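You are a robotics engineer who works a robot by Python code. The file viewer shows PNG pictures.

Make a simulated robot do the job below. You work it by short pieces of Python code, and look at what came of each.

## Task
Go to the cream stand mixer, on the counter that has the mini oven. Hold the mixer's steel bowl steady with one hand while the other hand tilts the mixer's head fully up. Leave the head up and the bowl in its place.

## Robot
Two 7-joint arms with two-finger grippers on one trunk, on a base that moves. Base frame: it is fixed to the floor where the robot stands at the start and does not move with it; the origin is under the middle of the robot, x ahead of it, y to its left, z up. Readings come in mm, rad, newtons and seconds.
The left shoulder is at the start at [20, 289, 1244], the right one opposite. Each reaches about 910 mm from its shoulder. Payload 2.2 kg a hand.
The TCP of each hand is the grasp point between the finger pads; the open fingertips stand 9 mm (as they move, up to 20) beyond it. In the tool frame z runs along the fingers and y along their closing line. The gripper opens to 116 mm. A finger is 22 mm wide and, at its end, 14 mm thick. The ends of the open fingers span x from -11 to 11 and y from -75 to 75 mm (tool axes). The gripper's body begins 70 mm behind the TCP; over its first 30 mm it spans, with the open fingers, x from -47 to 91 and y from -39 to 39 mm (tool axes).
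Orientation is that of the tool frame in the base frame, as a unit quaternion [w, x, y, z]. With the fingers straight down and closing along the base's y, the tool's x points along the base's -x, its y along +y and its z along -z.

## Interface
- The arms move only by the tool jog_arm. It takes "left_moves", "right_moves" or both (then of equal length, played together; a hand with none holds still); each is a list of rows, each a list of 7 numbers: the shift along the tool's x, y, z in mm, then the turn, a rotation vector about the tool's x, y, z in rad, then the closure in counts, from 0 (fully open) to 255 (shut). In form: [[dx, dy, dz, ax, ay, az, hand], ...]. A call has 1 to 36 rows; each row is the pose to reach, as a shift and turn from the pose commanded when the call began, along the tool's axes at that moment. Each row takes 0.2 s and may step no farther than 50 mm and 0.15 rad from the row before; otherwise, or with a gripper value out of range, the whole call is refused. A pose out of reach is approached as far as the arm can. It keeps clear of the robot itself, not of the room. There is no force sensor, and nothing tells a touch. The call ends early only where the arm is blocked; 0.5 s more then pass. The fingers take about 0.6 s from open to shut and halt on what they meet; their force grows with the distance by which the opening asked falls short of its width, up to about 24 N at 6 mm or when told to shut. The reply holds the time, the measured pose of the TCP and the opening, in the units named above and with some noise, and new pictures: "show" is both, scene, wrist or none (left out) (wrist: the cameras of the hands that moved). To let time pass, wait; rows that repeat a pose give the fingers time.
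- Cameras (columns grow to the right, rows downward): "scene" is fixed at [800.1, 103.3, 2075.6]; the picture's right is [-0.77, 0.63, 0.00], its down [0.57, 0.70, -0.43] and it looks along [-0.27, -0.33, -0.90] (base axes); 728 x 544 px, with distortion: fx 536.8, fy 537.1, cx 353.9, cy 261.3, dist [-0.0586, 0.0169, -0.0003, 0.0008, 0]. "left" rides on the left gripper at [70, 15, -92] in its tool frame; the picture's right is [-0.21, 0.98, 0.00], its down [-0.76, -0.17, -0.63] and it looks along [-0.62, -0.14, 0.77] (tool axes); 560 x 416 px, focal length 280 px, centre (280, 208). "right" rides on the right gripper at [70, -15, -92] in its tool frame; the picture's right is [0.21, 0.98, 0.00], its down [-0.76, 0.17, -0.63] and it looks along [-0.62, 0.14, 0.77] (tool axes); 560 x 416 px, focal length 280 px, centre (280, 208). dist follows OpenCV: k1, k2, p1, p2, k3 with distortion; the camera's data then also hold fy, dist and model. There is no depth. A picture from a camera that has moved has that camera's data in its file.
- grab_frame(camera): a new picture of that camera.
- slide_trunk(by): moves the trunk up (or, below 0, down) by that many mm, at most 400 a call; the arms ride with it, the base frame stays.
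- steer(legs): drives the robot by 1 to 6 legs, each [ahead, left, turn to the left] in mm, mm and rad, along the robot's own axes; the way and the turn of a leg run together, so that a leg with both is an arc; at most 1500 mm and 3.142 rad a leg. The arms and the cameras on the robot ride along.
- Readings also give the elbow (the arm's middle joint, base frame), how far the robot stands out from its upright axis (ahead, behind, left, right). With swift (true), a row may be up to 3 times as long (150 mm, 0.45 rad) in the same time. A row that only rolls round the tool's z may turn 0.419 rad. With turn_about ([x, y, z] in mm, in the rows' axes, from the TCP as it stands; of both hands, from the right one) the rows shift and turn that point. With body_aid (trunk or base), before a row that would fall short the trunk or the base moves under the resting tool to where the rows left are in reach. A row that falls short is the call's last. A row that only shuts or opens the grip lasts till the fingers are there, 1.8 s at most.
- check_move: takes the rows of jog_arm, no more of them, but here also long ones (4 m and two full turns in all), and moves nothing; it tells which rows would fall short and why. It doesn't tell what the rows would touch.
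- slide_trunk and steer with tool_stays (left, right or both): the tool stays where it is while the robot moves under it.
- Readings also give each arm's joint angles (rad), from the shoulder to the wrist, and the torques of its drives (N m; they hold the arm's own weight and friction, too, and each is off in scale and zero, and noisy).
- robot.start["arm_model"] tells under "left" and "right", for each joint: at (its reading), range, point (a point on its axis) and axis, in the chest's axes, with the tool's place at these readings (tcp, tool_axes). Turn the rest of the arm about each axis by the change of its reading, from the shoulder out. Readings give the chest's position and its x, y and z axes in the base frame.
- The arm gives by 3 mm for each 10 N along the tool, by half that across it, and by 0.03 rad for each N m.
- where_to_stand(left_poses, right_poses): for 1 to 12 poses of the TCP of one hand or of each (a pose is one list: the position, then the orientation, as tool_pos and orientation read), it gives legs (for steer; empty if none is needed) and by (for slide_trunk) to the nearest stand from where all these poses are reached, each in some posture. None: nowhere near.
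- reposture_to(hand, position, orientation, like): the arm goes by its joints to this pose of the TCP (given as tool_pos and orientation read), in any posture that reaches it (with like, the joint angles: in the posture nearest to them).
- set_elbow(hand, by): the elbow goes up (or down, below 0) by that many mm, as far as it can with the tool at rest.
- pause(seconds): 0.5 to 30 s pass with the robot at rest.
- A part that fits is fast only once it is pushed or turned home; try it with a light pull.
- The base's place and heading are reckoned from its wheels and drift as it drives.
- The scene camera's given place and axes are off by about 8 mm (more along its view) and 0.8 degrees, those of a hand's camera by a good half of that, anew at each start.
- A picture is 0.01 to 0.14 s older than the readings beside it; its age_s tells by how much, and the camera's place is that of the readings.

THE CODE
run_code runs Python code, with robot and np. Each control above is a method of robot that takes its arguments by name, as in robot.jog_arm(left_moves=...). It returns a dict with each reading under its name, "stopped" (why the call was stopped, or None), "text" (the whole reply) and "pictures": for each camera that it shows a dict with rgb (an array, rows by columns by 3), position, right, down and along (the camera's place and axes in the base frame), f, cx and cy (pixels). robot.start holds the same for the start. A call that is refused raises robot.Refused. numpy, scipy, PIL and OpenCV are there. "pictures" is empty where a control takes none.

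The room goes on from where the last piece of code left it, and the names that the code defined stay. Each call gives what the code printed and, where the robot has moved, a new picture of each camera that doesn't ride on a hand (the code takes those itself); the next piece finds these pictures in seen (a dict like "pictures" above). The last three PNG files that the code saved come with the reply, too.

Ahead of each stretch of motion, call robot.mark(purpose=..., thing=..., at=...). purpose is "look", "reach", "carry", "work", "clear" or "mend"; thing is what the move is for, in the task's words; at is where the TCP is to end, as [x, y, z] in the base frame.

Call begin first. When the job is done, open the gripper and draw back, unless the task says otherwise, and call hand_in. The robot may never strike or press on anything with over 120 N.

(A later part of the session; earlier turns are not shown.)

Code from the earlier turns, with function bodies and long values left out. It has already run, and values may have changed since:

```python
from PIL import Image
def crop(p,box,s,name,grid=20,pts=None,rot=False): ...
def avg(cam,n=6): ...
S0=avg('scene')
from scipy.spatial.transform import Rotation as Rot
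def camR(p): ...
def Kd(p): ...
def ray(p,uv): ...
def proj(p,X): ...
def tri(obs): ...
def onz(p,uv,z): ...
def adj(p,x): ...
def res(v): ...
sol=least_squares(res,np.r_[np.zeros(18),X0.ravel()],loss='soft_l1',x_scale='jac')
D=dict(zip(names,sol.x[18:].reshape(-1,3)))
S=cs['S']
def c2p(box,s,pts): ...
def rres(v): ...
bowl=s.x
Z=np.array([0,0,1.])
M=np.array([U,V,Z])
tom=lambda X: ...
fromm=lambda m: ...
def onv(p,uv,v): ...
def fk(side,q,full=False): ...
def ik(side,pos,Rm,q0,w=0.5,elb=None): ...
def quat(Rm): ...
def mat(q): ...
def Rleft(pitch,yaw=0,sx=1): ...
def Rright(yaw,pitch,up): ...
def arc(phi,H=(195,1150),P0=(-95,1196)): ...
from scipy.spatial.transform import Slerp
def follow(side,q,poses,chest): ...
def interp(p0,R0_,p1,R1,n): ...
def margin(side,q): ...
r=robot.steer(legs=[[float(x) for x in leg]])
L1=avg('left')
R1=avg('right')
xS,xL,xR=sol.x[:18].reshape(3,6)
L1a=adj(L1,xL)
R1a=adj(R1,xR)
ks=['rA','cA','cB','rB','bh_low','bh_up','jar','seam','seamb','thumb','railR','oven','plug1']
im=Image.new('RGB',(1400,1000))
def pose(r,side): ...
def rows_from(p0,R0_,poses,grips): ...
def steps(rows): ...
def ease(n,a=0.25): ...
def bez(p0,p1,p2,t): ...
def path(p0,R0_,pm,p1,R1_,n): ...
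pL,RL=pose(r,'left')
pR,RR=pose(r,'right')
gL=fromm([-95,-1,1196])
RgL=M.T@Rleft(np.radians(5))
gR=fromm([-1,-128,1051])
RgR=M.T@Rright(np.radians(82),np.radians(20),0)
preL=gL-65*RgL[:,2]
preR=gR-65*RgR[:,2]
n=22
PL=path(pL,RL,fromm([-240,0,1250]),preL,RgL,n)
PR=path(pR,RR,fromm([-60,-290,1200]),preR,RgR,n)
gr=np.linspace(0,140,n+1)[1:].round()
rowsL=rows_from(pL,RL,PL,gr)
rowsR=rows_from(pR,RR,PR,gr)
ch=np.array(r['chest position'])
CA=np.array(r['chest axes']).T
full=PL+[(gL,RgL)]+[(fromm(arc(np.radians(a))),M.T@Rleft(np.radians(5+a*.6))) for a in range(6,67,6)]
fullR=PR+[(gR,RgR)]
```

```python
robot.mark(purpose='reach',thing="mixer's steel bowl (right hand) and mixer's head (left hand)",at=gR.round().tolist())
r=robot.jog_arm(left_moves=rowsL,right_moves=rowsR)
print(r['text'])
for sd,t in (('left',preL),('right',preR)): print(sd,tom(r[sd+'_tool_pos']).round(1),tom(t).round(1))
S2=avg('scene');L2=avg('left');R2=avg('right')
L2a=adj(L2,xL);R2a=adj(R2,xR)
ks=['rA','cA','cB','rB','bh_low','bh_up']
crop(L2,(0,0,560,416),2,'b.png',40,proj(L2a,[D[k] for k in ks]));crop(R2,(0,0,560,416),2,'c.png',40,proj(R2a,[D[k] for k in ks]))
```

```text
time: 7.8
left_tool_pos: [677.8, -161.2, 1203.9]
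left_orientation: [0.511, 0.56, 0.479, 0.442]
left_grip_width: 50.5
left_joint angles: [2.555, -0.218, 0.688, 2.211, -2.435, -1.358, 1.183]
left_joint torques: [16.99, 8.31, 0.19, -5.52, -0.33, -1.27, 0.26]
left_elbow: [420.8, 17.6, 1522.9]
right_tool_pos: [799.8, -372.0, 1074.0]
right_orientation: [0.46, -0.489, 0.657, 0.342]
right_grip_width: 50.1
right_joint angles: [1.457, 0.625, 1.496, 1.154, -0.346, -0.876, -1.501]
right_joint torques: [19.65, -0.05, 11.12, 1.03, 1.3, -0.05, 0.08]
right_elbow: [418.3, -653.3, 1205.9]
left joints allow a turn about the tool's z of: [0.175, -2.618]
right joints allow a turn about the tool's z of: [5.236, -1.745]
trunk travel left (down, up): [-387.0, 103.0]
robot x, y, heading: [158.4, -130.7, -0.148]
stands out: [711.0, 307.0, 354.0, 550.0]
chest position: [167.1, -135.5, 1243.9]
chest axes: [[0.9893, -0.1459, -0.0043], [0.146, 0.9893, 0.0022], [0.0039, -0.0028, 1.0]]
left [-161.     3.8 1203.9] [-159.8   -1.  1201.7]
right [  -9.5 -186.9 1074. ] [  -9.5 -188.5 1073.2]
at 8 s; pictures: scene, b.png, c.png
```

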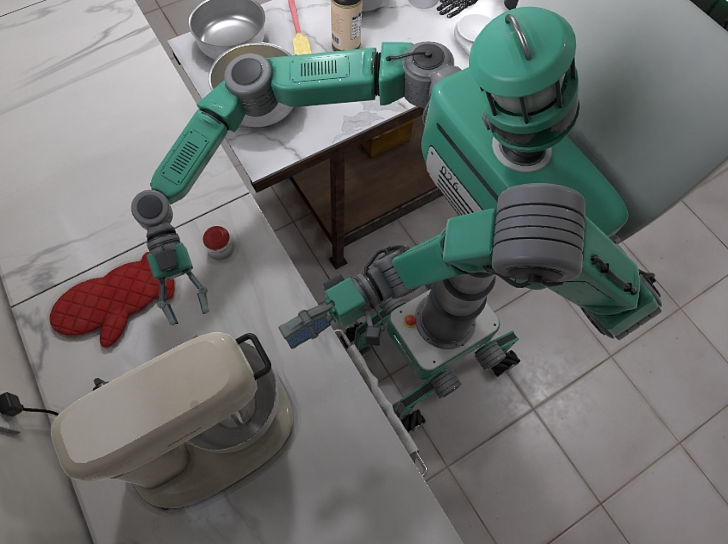

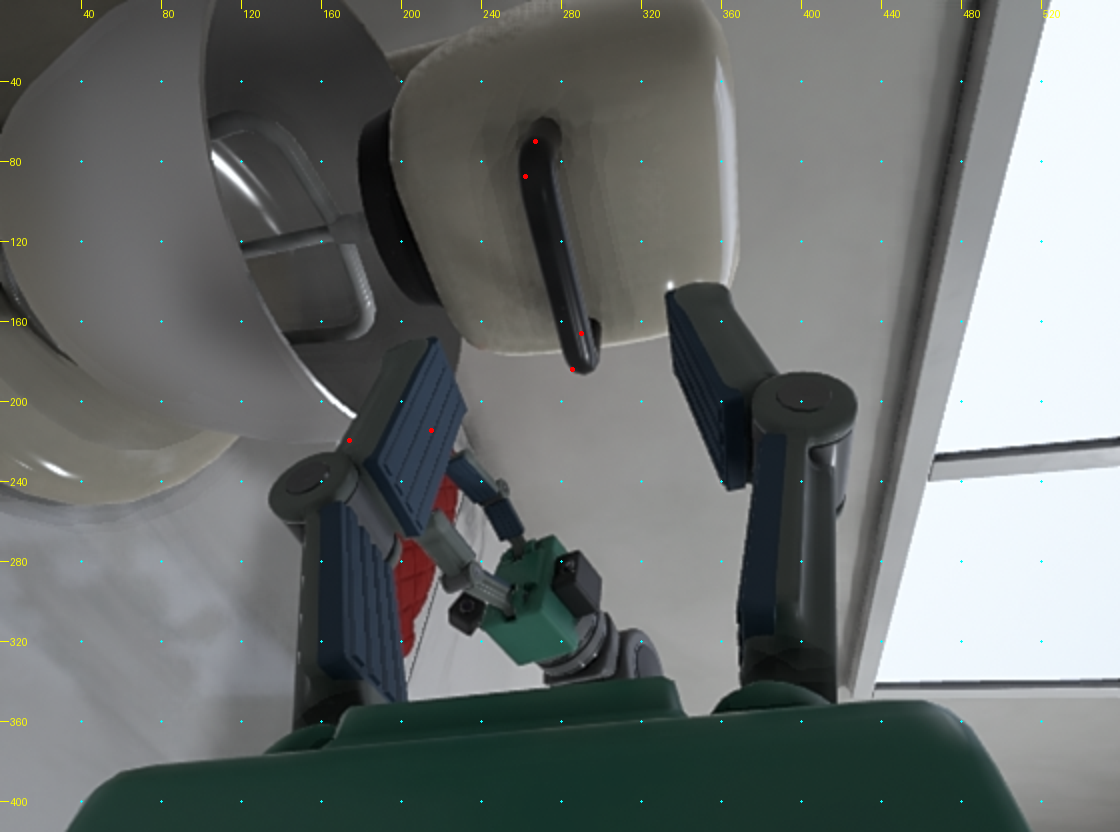

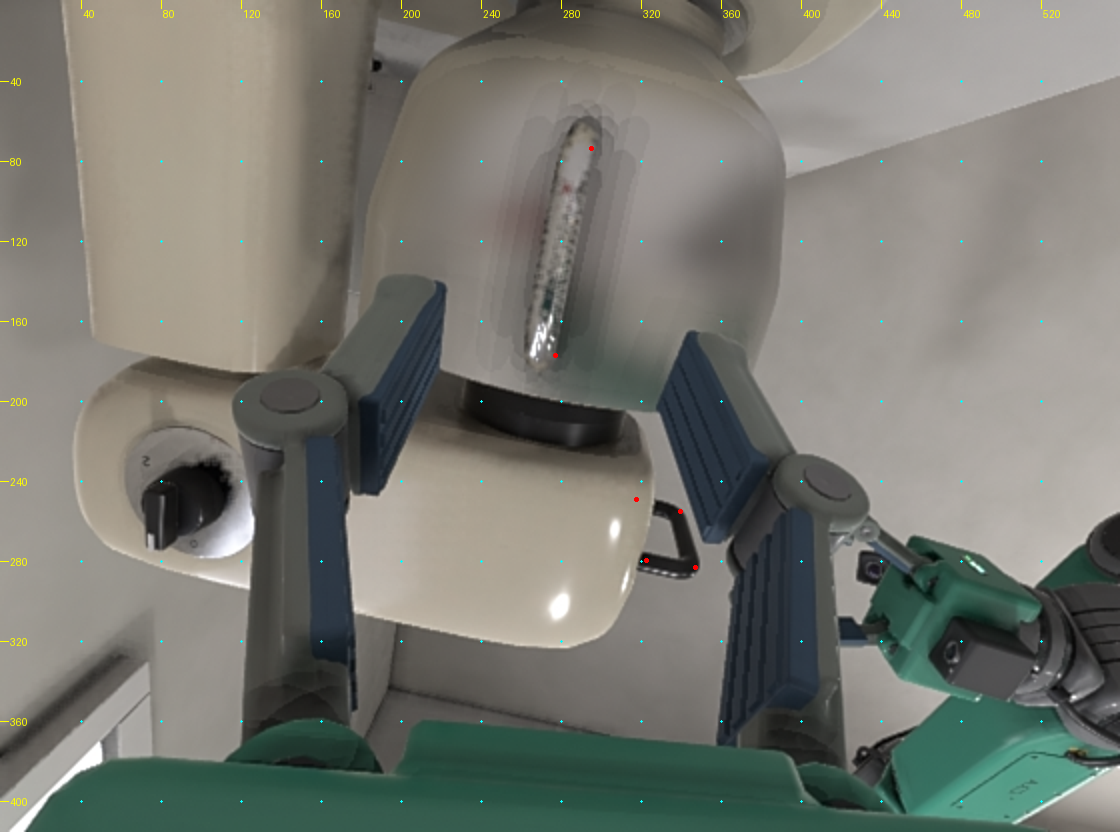

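```python
crop(L2,(170,40,400,280),5,'a.png',10)
crop(R2,(20,130,370,340),4,'b.png',10)
crop(R2,(170,40,400,280),5,'c.png',10)
for nm,uv in [('col top rear',(46,171)),('col top mid',(125,185)),('col top front',(170,172)),('col low rear',(32,0)),('col low front',(188,0)),('head rear',(37,220)),('dial',(96,245))]:
    print(nm,[onv(R2a,uv,v).round(0) for v in (-35,-50,-60)])
```

```text
col top rear [array([ 229.,  -35., 1143.]), array([ 215.,  -50., 1137.]), array([ 206.,  -60., 1133.])]
col top mid [array([ 148.,  -35., 1140.]), array([ 139.,  -50., 1134.]), array([ 133.,  -60., 1130.])]
col top front [array([ 104.,  -35., 1117.]), array([  98.,  -50., 1112.]), array([  93.,  -60., 1109.])]
col low rear [array([231., -35., 996.]), array([218., -50., 999.]), array([ 208.,  -60., 1001.])]
col low front [array([100., -35., 973.]), array([ 94., -50., 977.]), array([ 90., -60., 979.])]
head rear [array([ 242.,  -35., 1200.]), array([ 228.,  -50., 1191.]), array([ 218.,  -60., 1184.])]
dial [array([ 178.,  -35., 1214.]), array([ 167.,  -50., 1204.]), array([ 160.,  -60., 1198.])]
at 8 s; pictures: a.png, b.png, c.png
```

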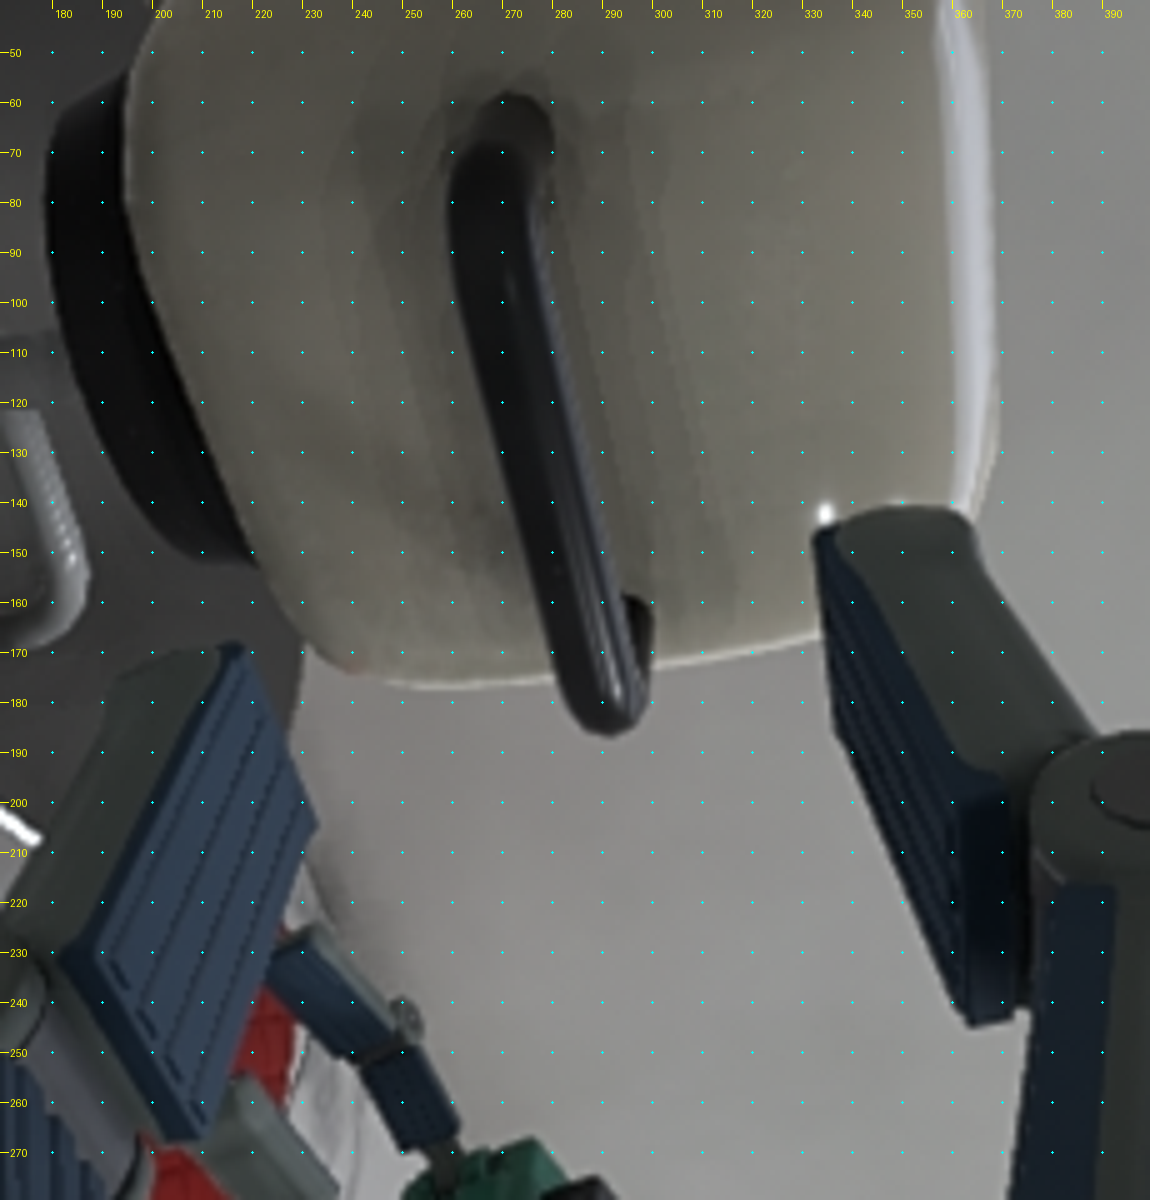

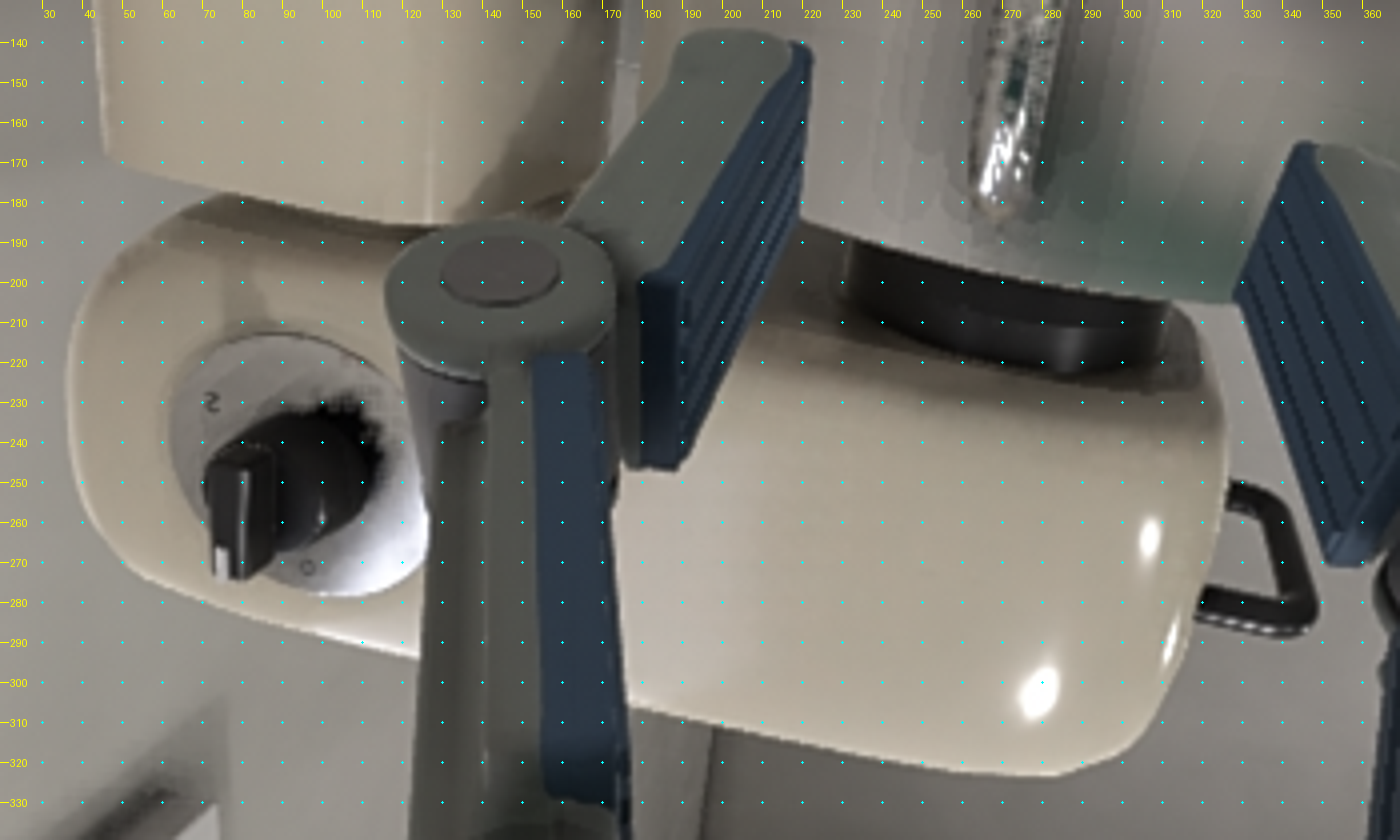

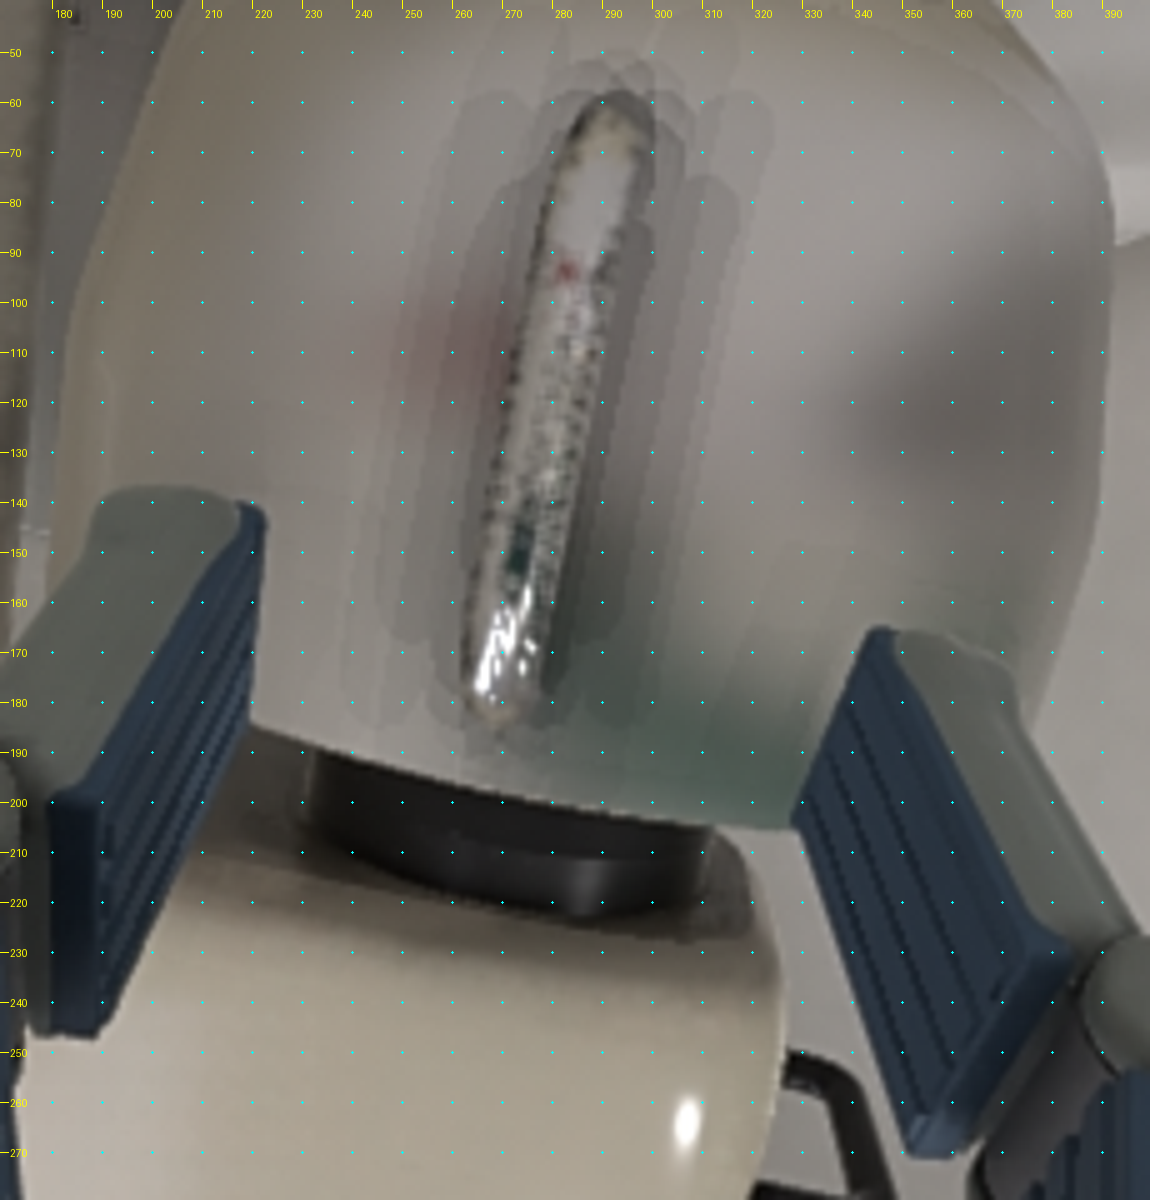

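```python
def tool_ray(p,pos,Rm,uv):
    o,d=ray(p,uv);return Rm.T@(o-pos),Rm.T@d
rr=robot.grab_frame(camera='left')
pL,RL=pose(r,'left');pR,RR=pose(r,'right')
padL={(-1):[(217,168),(233,204),(187,230),(210,267)],1:[(332.5,146),(336.5,186),(362,198),(364,244)]}
padR={(-1):[(222,142),(219.5,184),(188.5,199),(189,246)],1:[(344,166),(327.5,203.5),(376,227),(351.5,270)]}
for nm,cam,pos,Rm,pad in [('L',L2a,pL,RL,padL),('Lraw',L2,pL,RL,padL),('R',R2a,pR,RR,padR),('Rraw',R2,pR,RR,padR)]:
    for sg in pad:
        out=[]
        for uv,xx in zip(pad[sg],(11,-11,11,-11)):
            o,d=tool_ray(cam,pos,Rm,uv);out.append((o+d*(xx-o[0])/d[0]).round(1))
        print(nm,sg,*out)
for k,o in {'cA':[(L2a,(291,181)),(R2a,(345.5,284.5)),(L1a,(288.7,188.7))],'cB':[(L2a,(267.5,80)),(R2a,(338,255.5)),(L1a,(330.3,181))],
 'rA':[(L2a,(294,164)),(L1a,(291,203))],'rB':[(L2a,(271.5,66)),(L1a,(332.5,195.5))],
 'bl':[(R2a,(289,72)),(L1a,(254.8,185.7)),(R1a,(330.5,176.4))],'bu':[(R2a,(270,175)),(L1a,(253.2,200.1)),(R1a,(334.7,189))]}.items():
    X,e=tri(o);print(k,tom(X).round(1),e)
for uv in [(289,72),(280,120),(270,175)]: print('bowl handle',onv(R2a,uv,-128).round(1))
def onu(p,uv,u):
    o,d=ray(p,uv); om=tom(o); dm=M@d; return om+dm*(u-om[0])/dm[0]
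for uv in [(268.5,90),(277,130),(288,172)]: print('bar',onu(L2a,uv,-95).round(1))
```

```text
L -1 [ 11.  -25.5  17.9] [-11.  -25.2  18.4] [ 11.  -28.7 -22.8] [-11.  -29.1 -21.5]
L 1 [11.  27.5 17.7] [-11.   27.4  18.6] [ 11.   31.6 -21. ] [-11.   31.6 -20.8]
Lraw -1 [ 11.  -26.2  17. ] [-11.  -26.2  18. ] [ 11.  -29.8 -22.3] [-11.  -30.3 -20.8]
Lraw 1 [11.  25.4 16.5] [-11.   25.4  18. ] [ 11.   29.4 -20.8] [-11.   29.5 -20.4]
R -1 [ 11.  -29.3  16.5] [-11.  -28.8  17.5] [ 11.  -33.  -23.2] [-11.  -32.8 -22.3]
R 1 [11.  23.8 16.4] [-11.   23.7  17.1] [ 11.   28.  -21.6] [-11.   27.8 -22.6]
Rraw -1 [ 11.  -27.9  17.1] [-11.  -27.2  17.4] [ 11.  -31.7 -23.6] [-11.  -31.3 -23.1]
Rraw 1 [11.  26.6 17.2] [-11.   26.2  17.1] [ 11.   31.  -21.8] [-11.   30.4 -23.3]
cA [ -94.5  -32.1 1198.4] [array([-1.3,  1.2]), array([1. , 0.3]), array([0.7, 1.1])]
cB [ -94.9   34.1 1198.5] [array([-2. ,  2.4]), array([0.8, 0.4]), array([1., 1.])]
rA [ -68.5  -34.2 1199.4] [array([-0.1,  0.6]), array([0.3, 0.1])]
rB [ -68.4   34.6 1198.8] [array([-0.1,  2.4]), array([0.8, 0.1])]
bl [   1.2 -128.6 1019.7] [array([ 3.7, -1. ]), array([0.3, 0.4]), array([-0.3,  0.4])]
bu [   0.2 -127.5 1077.5] [array([ 4. , -0.9]), array([0.4, 0.5]), array([-0.5,  0.4])]
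bowl handle [   3.1 -128.  1020.5]
bowl handle [   2.9 -128.  1045.9]
bowl handle [   2.4 -128.  1078.5]
bar [ -95.    30.  1199.1]
bar [ -95.     6.6 1198.4]
bar [ -95.   -23.6 1198.9]
at 8 s; pictures: none, as the robot has not moved
```

```python
bar0=np.array([-95,1,1197.5])
gL=fromm(bar0)-2*RgL[:,2]
gR=fromm([0.3,-128,1049])-3*RgR[:,2]
n=6
PL=path(pL,RL,(pL+gL)/2,gL,RgL,n);PR=path(pR,RR,(pR+gR)/2,gR,RgR,n)
gl=list(np.linspace(140,175,n+1)[1:].round());g_r=list(gl)
PL+=[PL[-1]]*2;PR+=[PR[-1]]*2
gl+=[175,240];g_r+=[255,255]
rowsL=rows_from(pL,RL,PL,gl);rowsR=rows_from(pR,RR,PR,g_r)
print(steps(rowsL),steps(rowsR),rowsL[-1],rowsR[-1])
robot.mark(purpose='reach',thing="mixer's steel bowl (right hand) and mixer's head (left hand)",at=gR.round().tolist())
r=robot.jog_arm(left_moves=rowsL,right_moves=rowsR)
print(r['text'])
for sd,t in (('left',gL),('right',gR)): print(sd,tom(r[sd+'_tool_pos']).round(1),tom(t).round(1))
S3=avg('scene');L3=avg('left');R3=avg('right')
L3a=adj(L3,xL);R3a=adj(R3,xR);r3=r
crop(L3,(0,0,560,416),2,'b.png',40);crop(R3,(0,0,560,416),2,'c.png',40)
```

```text
(np.float64(13.783702440647959), 0.0014569472737562994) (np.float64(13.223519359416173), 0.0011297833589779566) [-2.621811493267513, -0.6483504061860296, 64.26722034579656, 0.0005703683250066394, 0.0034566900506915826, -0.00582696848067041, 240.0] [3.0575907455292928, -1.167604967794064, 61.62290116328815, -0.0050833026997898914, -0.00044184816524682447, -0.0013274738182114437, 255.0]
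time: 10.8
left_tool_pos: [741.5, -173.7, 1197.0]
left_orientation: [0.512, 0.558, 0.481, 0.441]
left_grip_width: 6.0
left_joint angles: [2.463, -0.208, 0.602, 2.03, -2.508, -1.255, 1.134]
left_joint torques: [19.86, 7.89, 0.48, -7.08, -0.48, -1.35, 0.33]
left_elbow: [450.0, 24.4, 1502.1]
right_tool_pos: [815.5, -317.8, 1050.5]
right_orientation: [0.459, -0.494, 0.653, 0.345]
right_grip_width: 0.0
right_joint angles: [1.422, 0.496, 1.489, 1.07, -0.337, -0.833, -1.527]
right_joint torques: [20.4, 0.03, 11.09, 1.15, 1.31, 0.02, -0.05]
right_elbow: [445.4, -612.2, 1191.2]
left joints allow a turn about the tool's z of: [0.175, -2.443]
right joints allow a turn about the tool's z of: [5.061, -1.745]
trunk travel left (down, up): [-387.0, 103.0]
robot x, y, heading: [158.4, -130.7, -0.148]
stands out: [705.0, 307.0, 354.0, 509.0]
chest position: [167.2, -135.9, 1243.1]
chest axes: [[0.9893, -0.146, -0.0048], [0.146, 0.9893, 0.0018], [0.0045, -0.0025, 1.0]]
left [ -96.1    0.8 1197. ] [ -97.     1.  1197.7]
right [  -1.9 -131.  1050.5] [  -0.1 -130.8 1050. ]
at 11 s; pictures: scene, b.png, c.png
```

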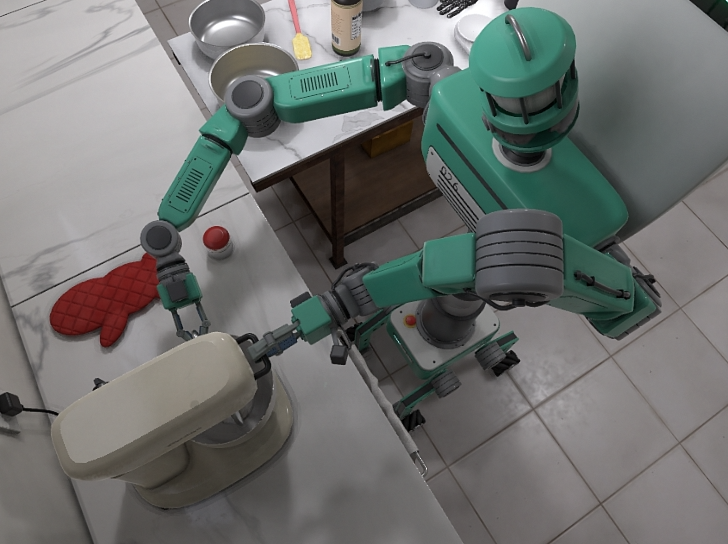

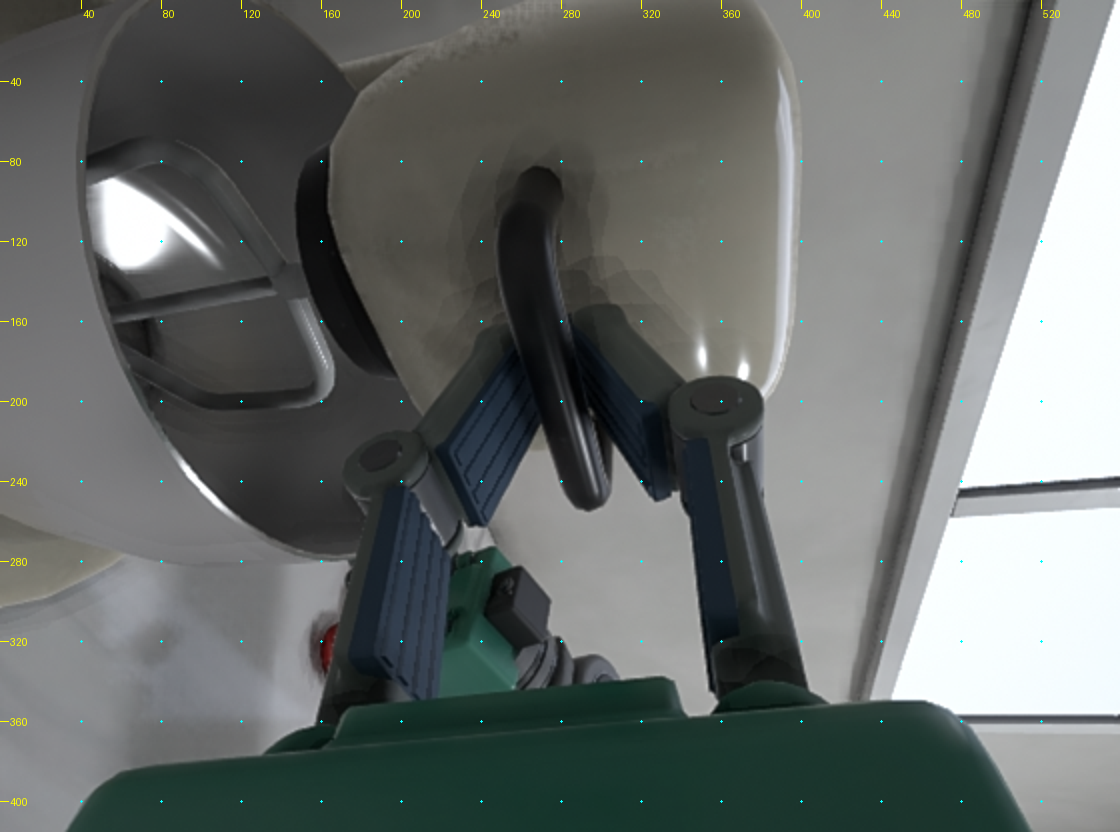

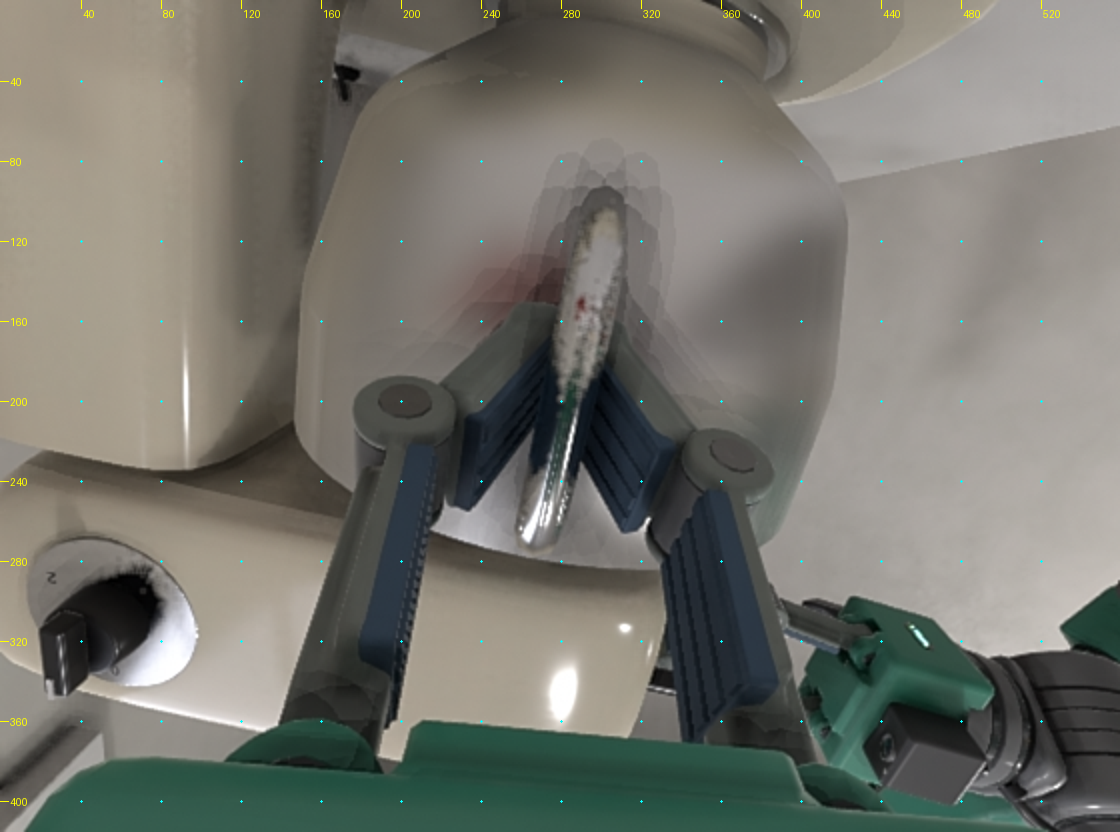

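```python
crop(L3,(190,130,370,290),6,'a.png',10)
crop(R3,(190,130,370,290),6,'b.png',10)
pL,RL=pose(r,'left');pR,RR=pose(r,'right')
def padpts(cam,pos,Rm,lst):
    for nm,uv,xx in lst:
        o,d=tool_ray(cam,pos,Rm,uv);print(nm,(o+d*(xx-o[0])/d[0]).round(1))
padpts(L3,pL,RL,[('base near -',(225,228),11),('base far -',(242,261),-11),('base near +',(323,211),11),('base far +',(327,248),-11),('tip near +',(285,158),11)])
padpts(R3,pR,RR,[('base near -',(239,210),11),('base far -',(235,253),-11),('base near +',(331,221),11),('base far +',(311,264),-11)])
print(RL.T@(fromm(bar0)-pL), RR.T@(fromm([0.3,-128,1049])-pR))
```

```text
base near - [ 11.  -16.3 -26.1]
base far - [-11.  -17.8 -21.7]
base near + [ 11.   16.1 -25.5]
base far + [-11.   15.5 -21.3]
tip near + [11.   4.3 12.7]
base near - [ 11.  -15.6 -24.7]
base far - [-11.  -14.5 -23.2]
base near + [ 11.   15.  -22.6]
base far + [-11.   14.5 -23.2]
[0.222 0.594 1.061] [ 0.318 -1.742  3.54 ]
at 11 s; pictures: a.png, b.png
```

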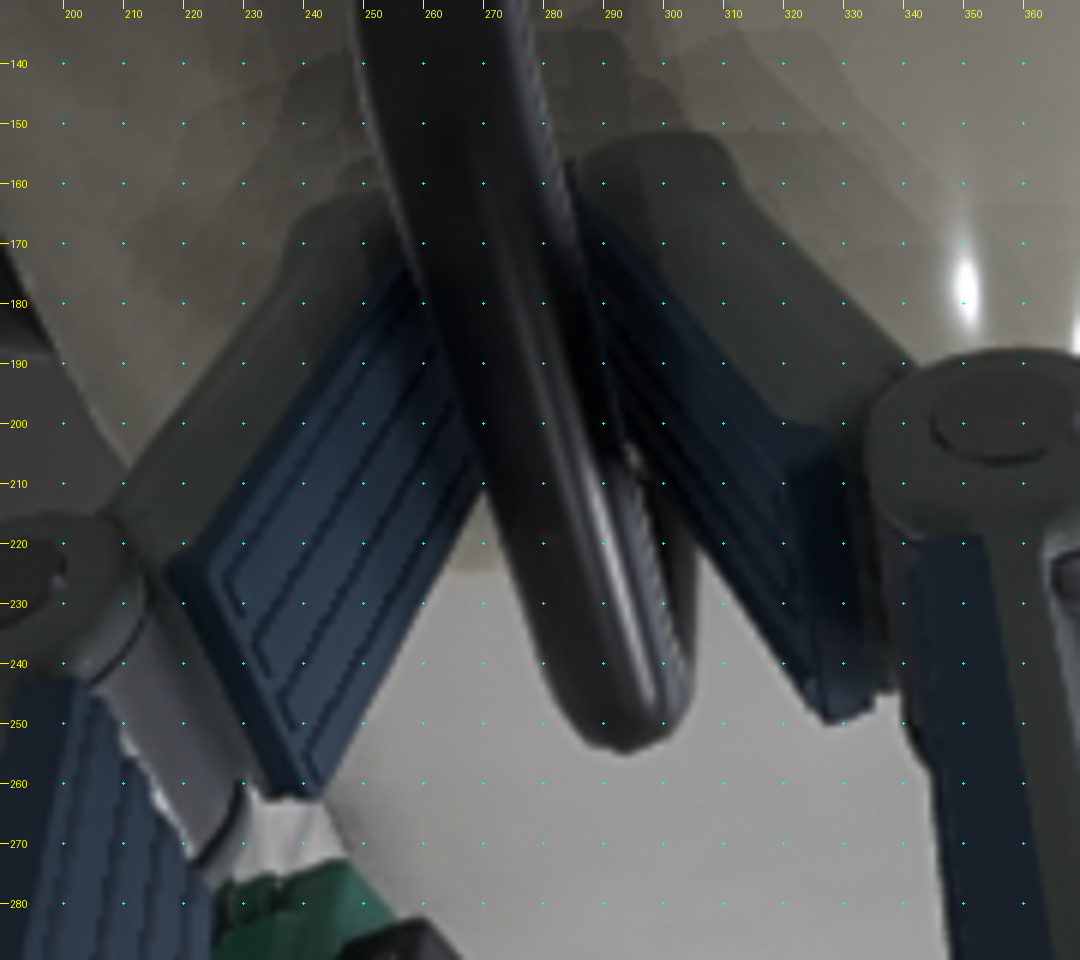

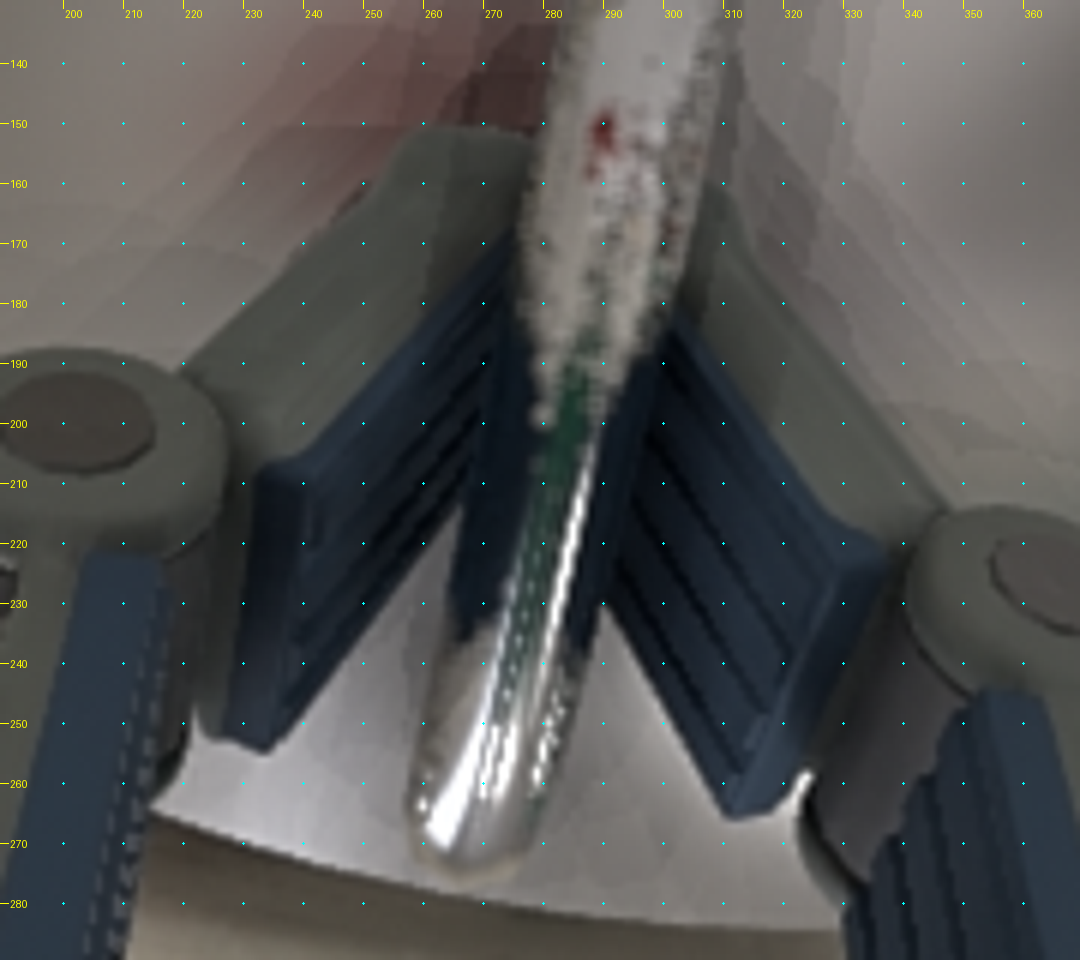

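```python
padpts(R3,pR,RR,[('near -',(240,207),11),('near -',(273,168),11),('far -',(234,253),-11),('far -',(266,212),-11),('near +',(326,219),11),('near +',(303,181),11),('far +',(311,263),-11),('far +',(291,230),-11)])
def onzt(cam,pos,Rm,uv,zfun):
    o,d=tool_ray(cam,pos,Rm,uv);t=100
    for i in range(20):
        X=o+d*t;t=(zfun(X[0])-o[2])/d[2]
    return (o+d*t).round(1)
ax=RR.T@Z;print('bar axis in tool',ax)
for a,b in [((276.5,170),(303,175)),((269,200),(297,205)),((264.5,230),(289,235))]:
    print(onzt(R3,pR,RR,a,lambda x:3.5+x*ax[2]/ax[0]),onzt(R3,pR,RR,b,lambda x:3.5+x*ax[2]/ax[0]))
padpts(L3,pL,RL,[('near -',(224,224),11),('near -',(258,173),11),('far -',(242,261),-11),('far -',(270,211),-11),('near +',(321,205),11),('near +',(287,164),11),('far +',(325,248),-11),('far +',(301,213),-11)])
for a,b in [((258.5,175),(286.5,168)),((271,212),(296,206))]:
    print(onzt(L3,pL,RL,a,lambda x:1),onzt(L3,pL,RL,b,lambda x:1))
for k,o in {'bl':[(R3a,(298,140)),(R2a,(289,72)),(L1a,(254.8,185.7))],'bu':[(R3a,(268,262)),(R2a,(270,175)),(L1a,(253.2,200.1))]}.items():
    X,e=tri(o);print(k,tom(X).round(1),e)
for i in range(4):
    g=robot.grab_frame(camera='right');print(g.get('right_grip_width'),g.get('left_grip_width'),g.get('right_tool_pos'),g.get('left_tool_pos'),g.get('time'))
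print(g.keys())
```

```text
near - [ 11.  -15.5 -23.2]
near - [11.  -5.3  4.2]
far - [-11.  -14.9 -23.3]
far - [-11.   -4.    2.8]
near + [ 11.   13.3 -22. ]
near + [11.   6.7 -1.2]
far + [-11.   14.5 -22.7]
far + [-11.    7.1  -6.2]
bar axis in tool [-0.94  -0.003 -0.341]
[ 8.9 -3.5  6.7] [8.9 7.8 6.7]
[-3.6 -4.1  2.2] [-3.7  8.3  2.2]
[-16.8  -3.4  -2.6] [-17.4   7.9  -2.8]
near - [ 11. -17. -24.]
near - [11.  -7.1  4.6]
far - [-11.  -17.8 -21.7]
far - [-11.   -7.4   6.1]
near + [ 11.   15.8 -22.4]
near + [11.   5.1  7.4]
far + [-11.   14.8 -21.2]
far + [-11.    6.9   1.1]
[12.2 -6.3  1. ] [13.   5.2  1. ]
[-7.5 -5.9  1. ] [-6.5  5.4  1. ]
bl [  -0.1 -129.2 1023.2] [array([ -2.3, -10.4]), array([4.6, 6.3]), array([-0.2,  0.8])]
bu [   0.2 -129.  1078.8] [array([-0.5, -5.3]), array([3.3, 1.7]), array([-0.4,  1. ])]
None None None None None
None None None None None
None None None None None
None None None None None
dict_keys(['stopped', 'text', 'taken', 'pictures'])
at 11 s; pictures: none, as the robot has not moved
```

```python
for nm,a,b in [('top sil',(268.5,184),(267,276)),('low root',(294,58),(302,93)),('red',(283,94),(290,151))]:
    X,e=tri([(R2a,a),(R3a,b)]);print(nm,tom(X).round(1),(RR.T@(X-pR)).round(1),e)
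def enh(p,box,s,name,g=0.6,pts=None):
    q=dict(p);a=p['rgb'].astype(float)/255;q['rgb']=(255*a**g).astype(np.uint8);crop(q,box,s,name,10,pts)
R3h=avg('right',20);S3h=avg('scene',12)
enh(R3h,(240,85,330,285),6,'a.png')
enh(S3h,(160,295,300,385),9,'b.png',0.8)
enh(S0,(160,295,300,385),9,'c.png',0.8)
```

```text
top sil [   0.1 -142.8 1080.2] [-24.   -3.6 -20.9] [array([ 2.3, -0. ]), array([-3.3,  0.1])]
low root [   1.7 -110.5 1009.5] [31.5 -0.7 33.5] [array([ 2.4, -1. ]), array([-3.3,  1.3])]
red [   2.  -133.6 1031.6] [18.5 -4.1  4.5] [array([ 3.3, -0.7]), array([-4.7,  0.9])]
at 11 s; pictures: a.png, b.png, c.png
```

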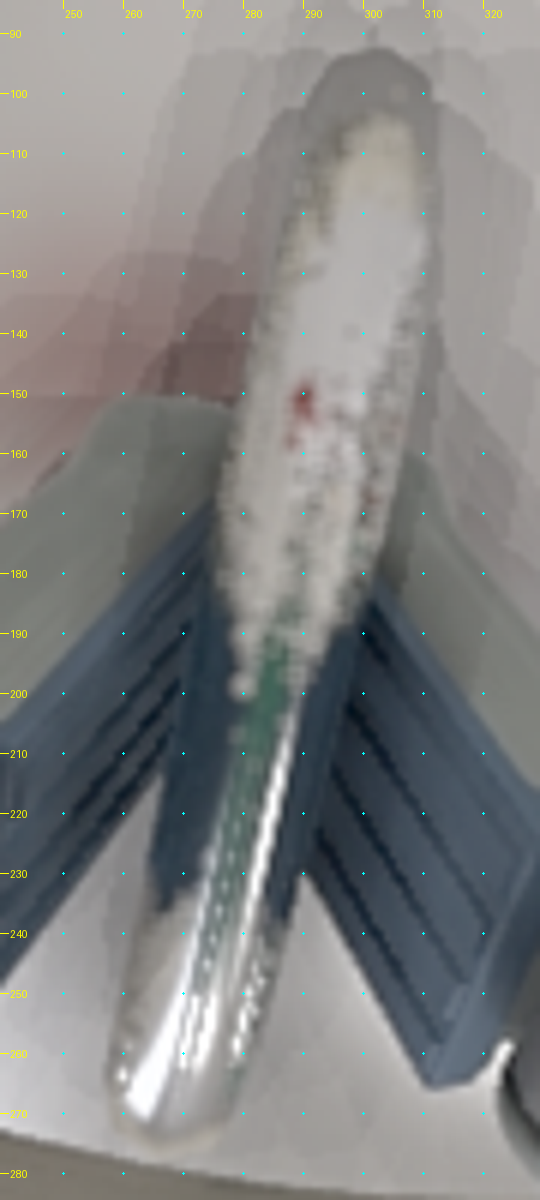

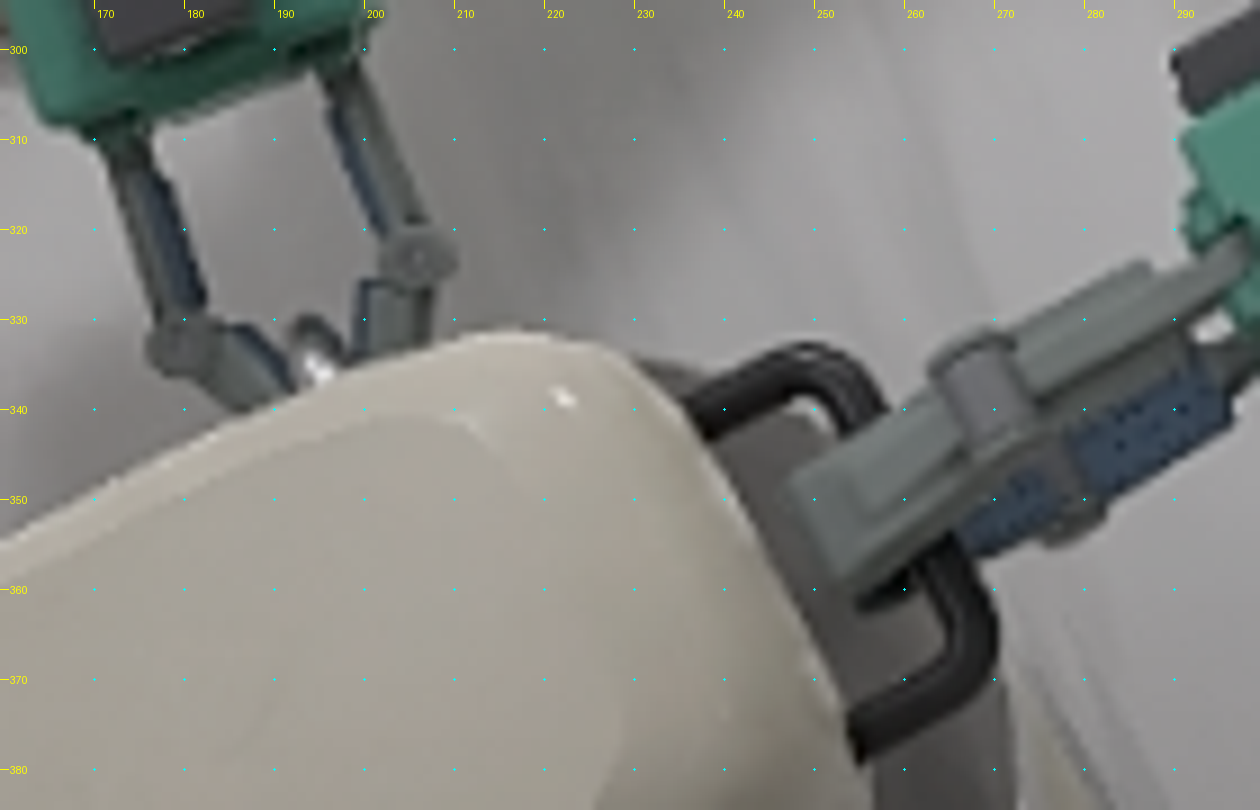

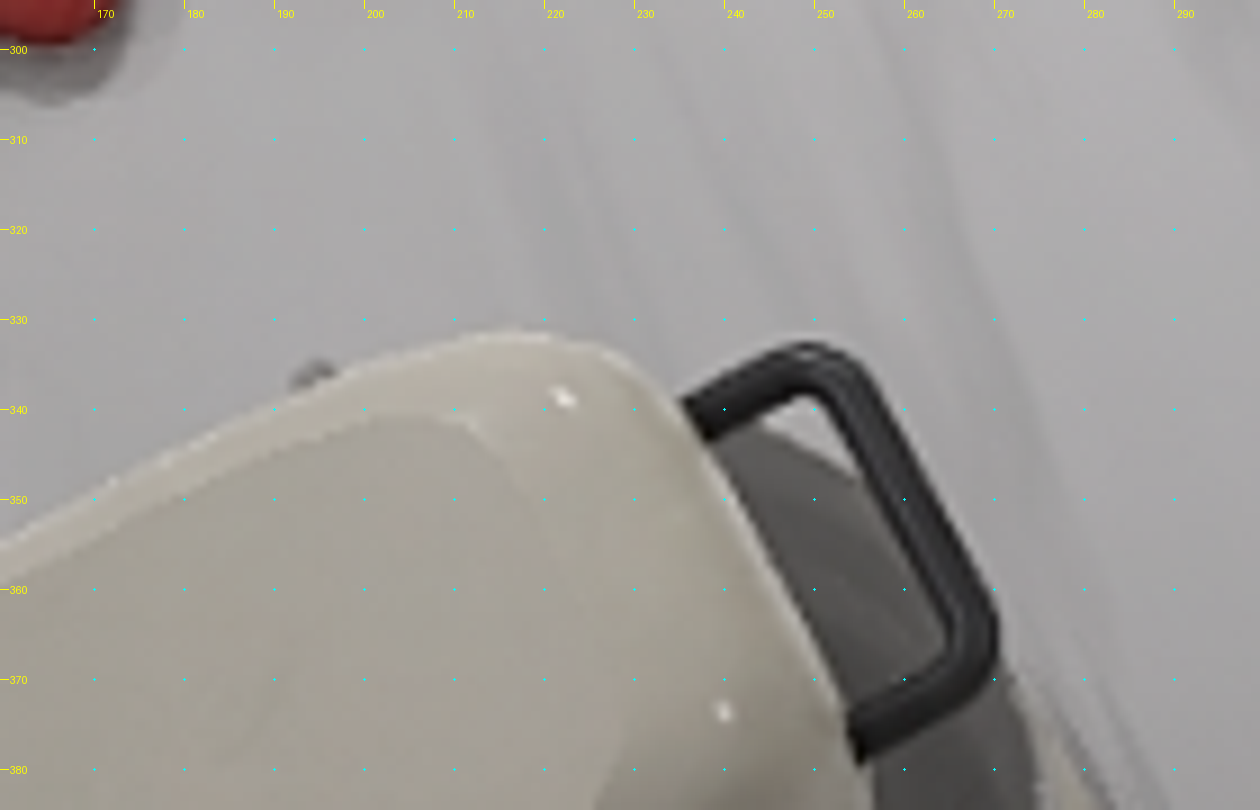

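```python
def circ(c,rad,Rm=np.eye(3),n=72):
    a=np.linspace(0,2*np.pi,n,endpoint=False)
    return fromm(np.array(c)+np.c_[rad*np.cos(a),rad*np.sin(a),0*a]@Rm.T)
rim0=circ([0,0,bowl[2]],bowl[3])
enh(S0,(170,320,300,470),5,'t1.bmp',0.7,proj(S,rim0));enh(S3h,(170,320,300,470),5,'t2.bmp',0.7,proj(S,rim0))
im=Image.new('RGB',(1310,750));im.paste(Image.open('t1.bmp'),(0,0));im.paste(Image.open('t2.bmp'),(660,0));im.save('a.png')
enh(L2,(0,0,250,300),3,'t1.bmp',0.6,proj(L2a,rim0));enh(L3,(0,0,250,300),3,'t2.bmp',0.6,proj(L3a,rim0))
im=Image.new('RGB',(1510,900));im.paste(Image.open('t1.bmp'),(0,0));im.paste(Image.open('t2.bmp'),(760,0));im.save('b.png')
enh(R2,(150,0,500,100),4,'t1.bmp',0.7);enh(R3h,(150,0,500,100),4,'t2.bmp',0.7)
im=Image.new('RGB',(1400,810));im.paste(Image.open('t1.bmp'),(0,0));im.paste(Image.open('t2.bmp'),(0,410));im.save('c.png')
```

```text
at 11 s; pictures: a.png, b.png, c.png
```

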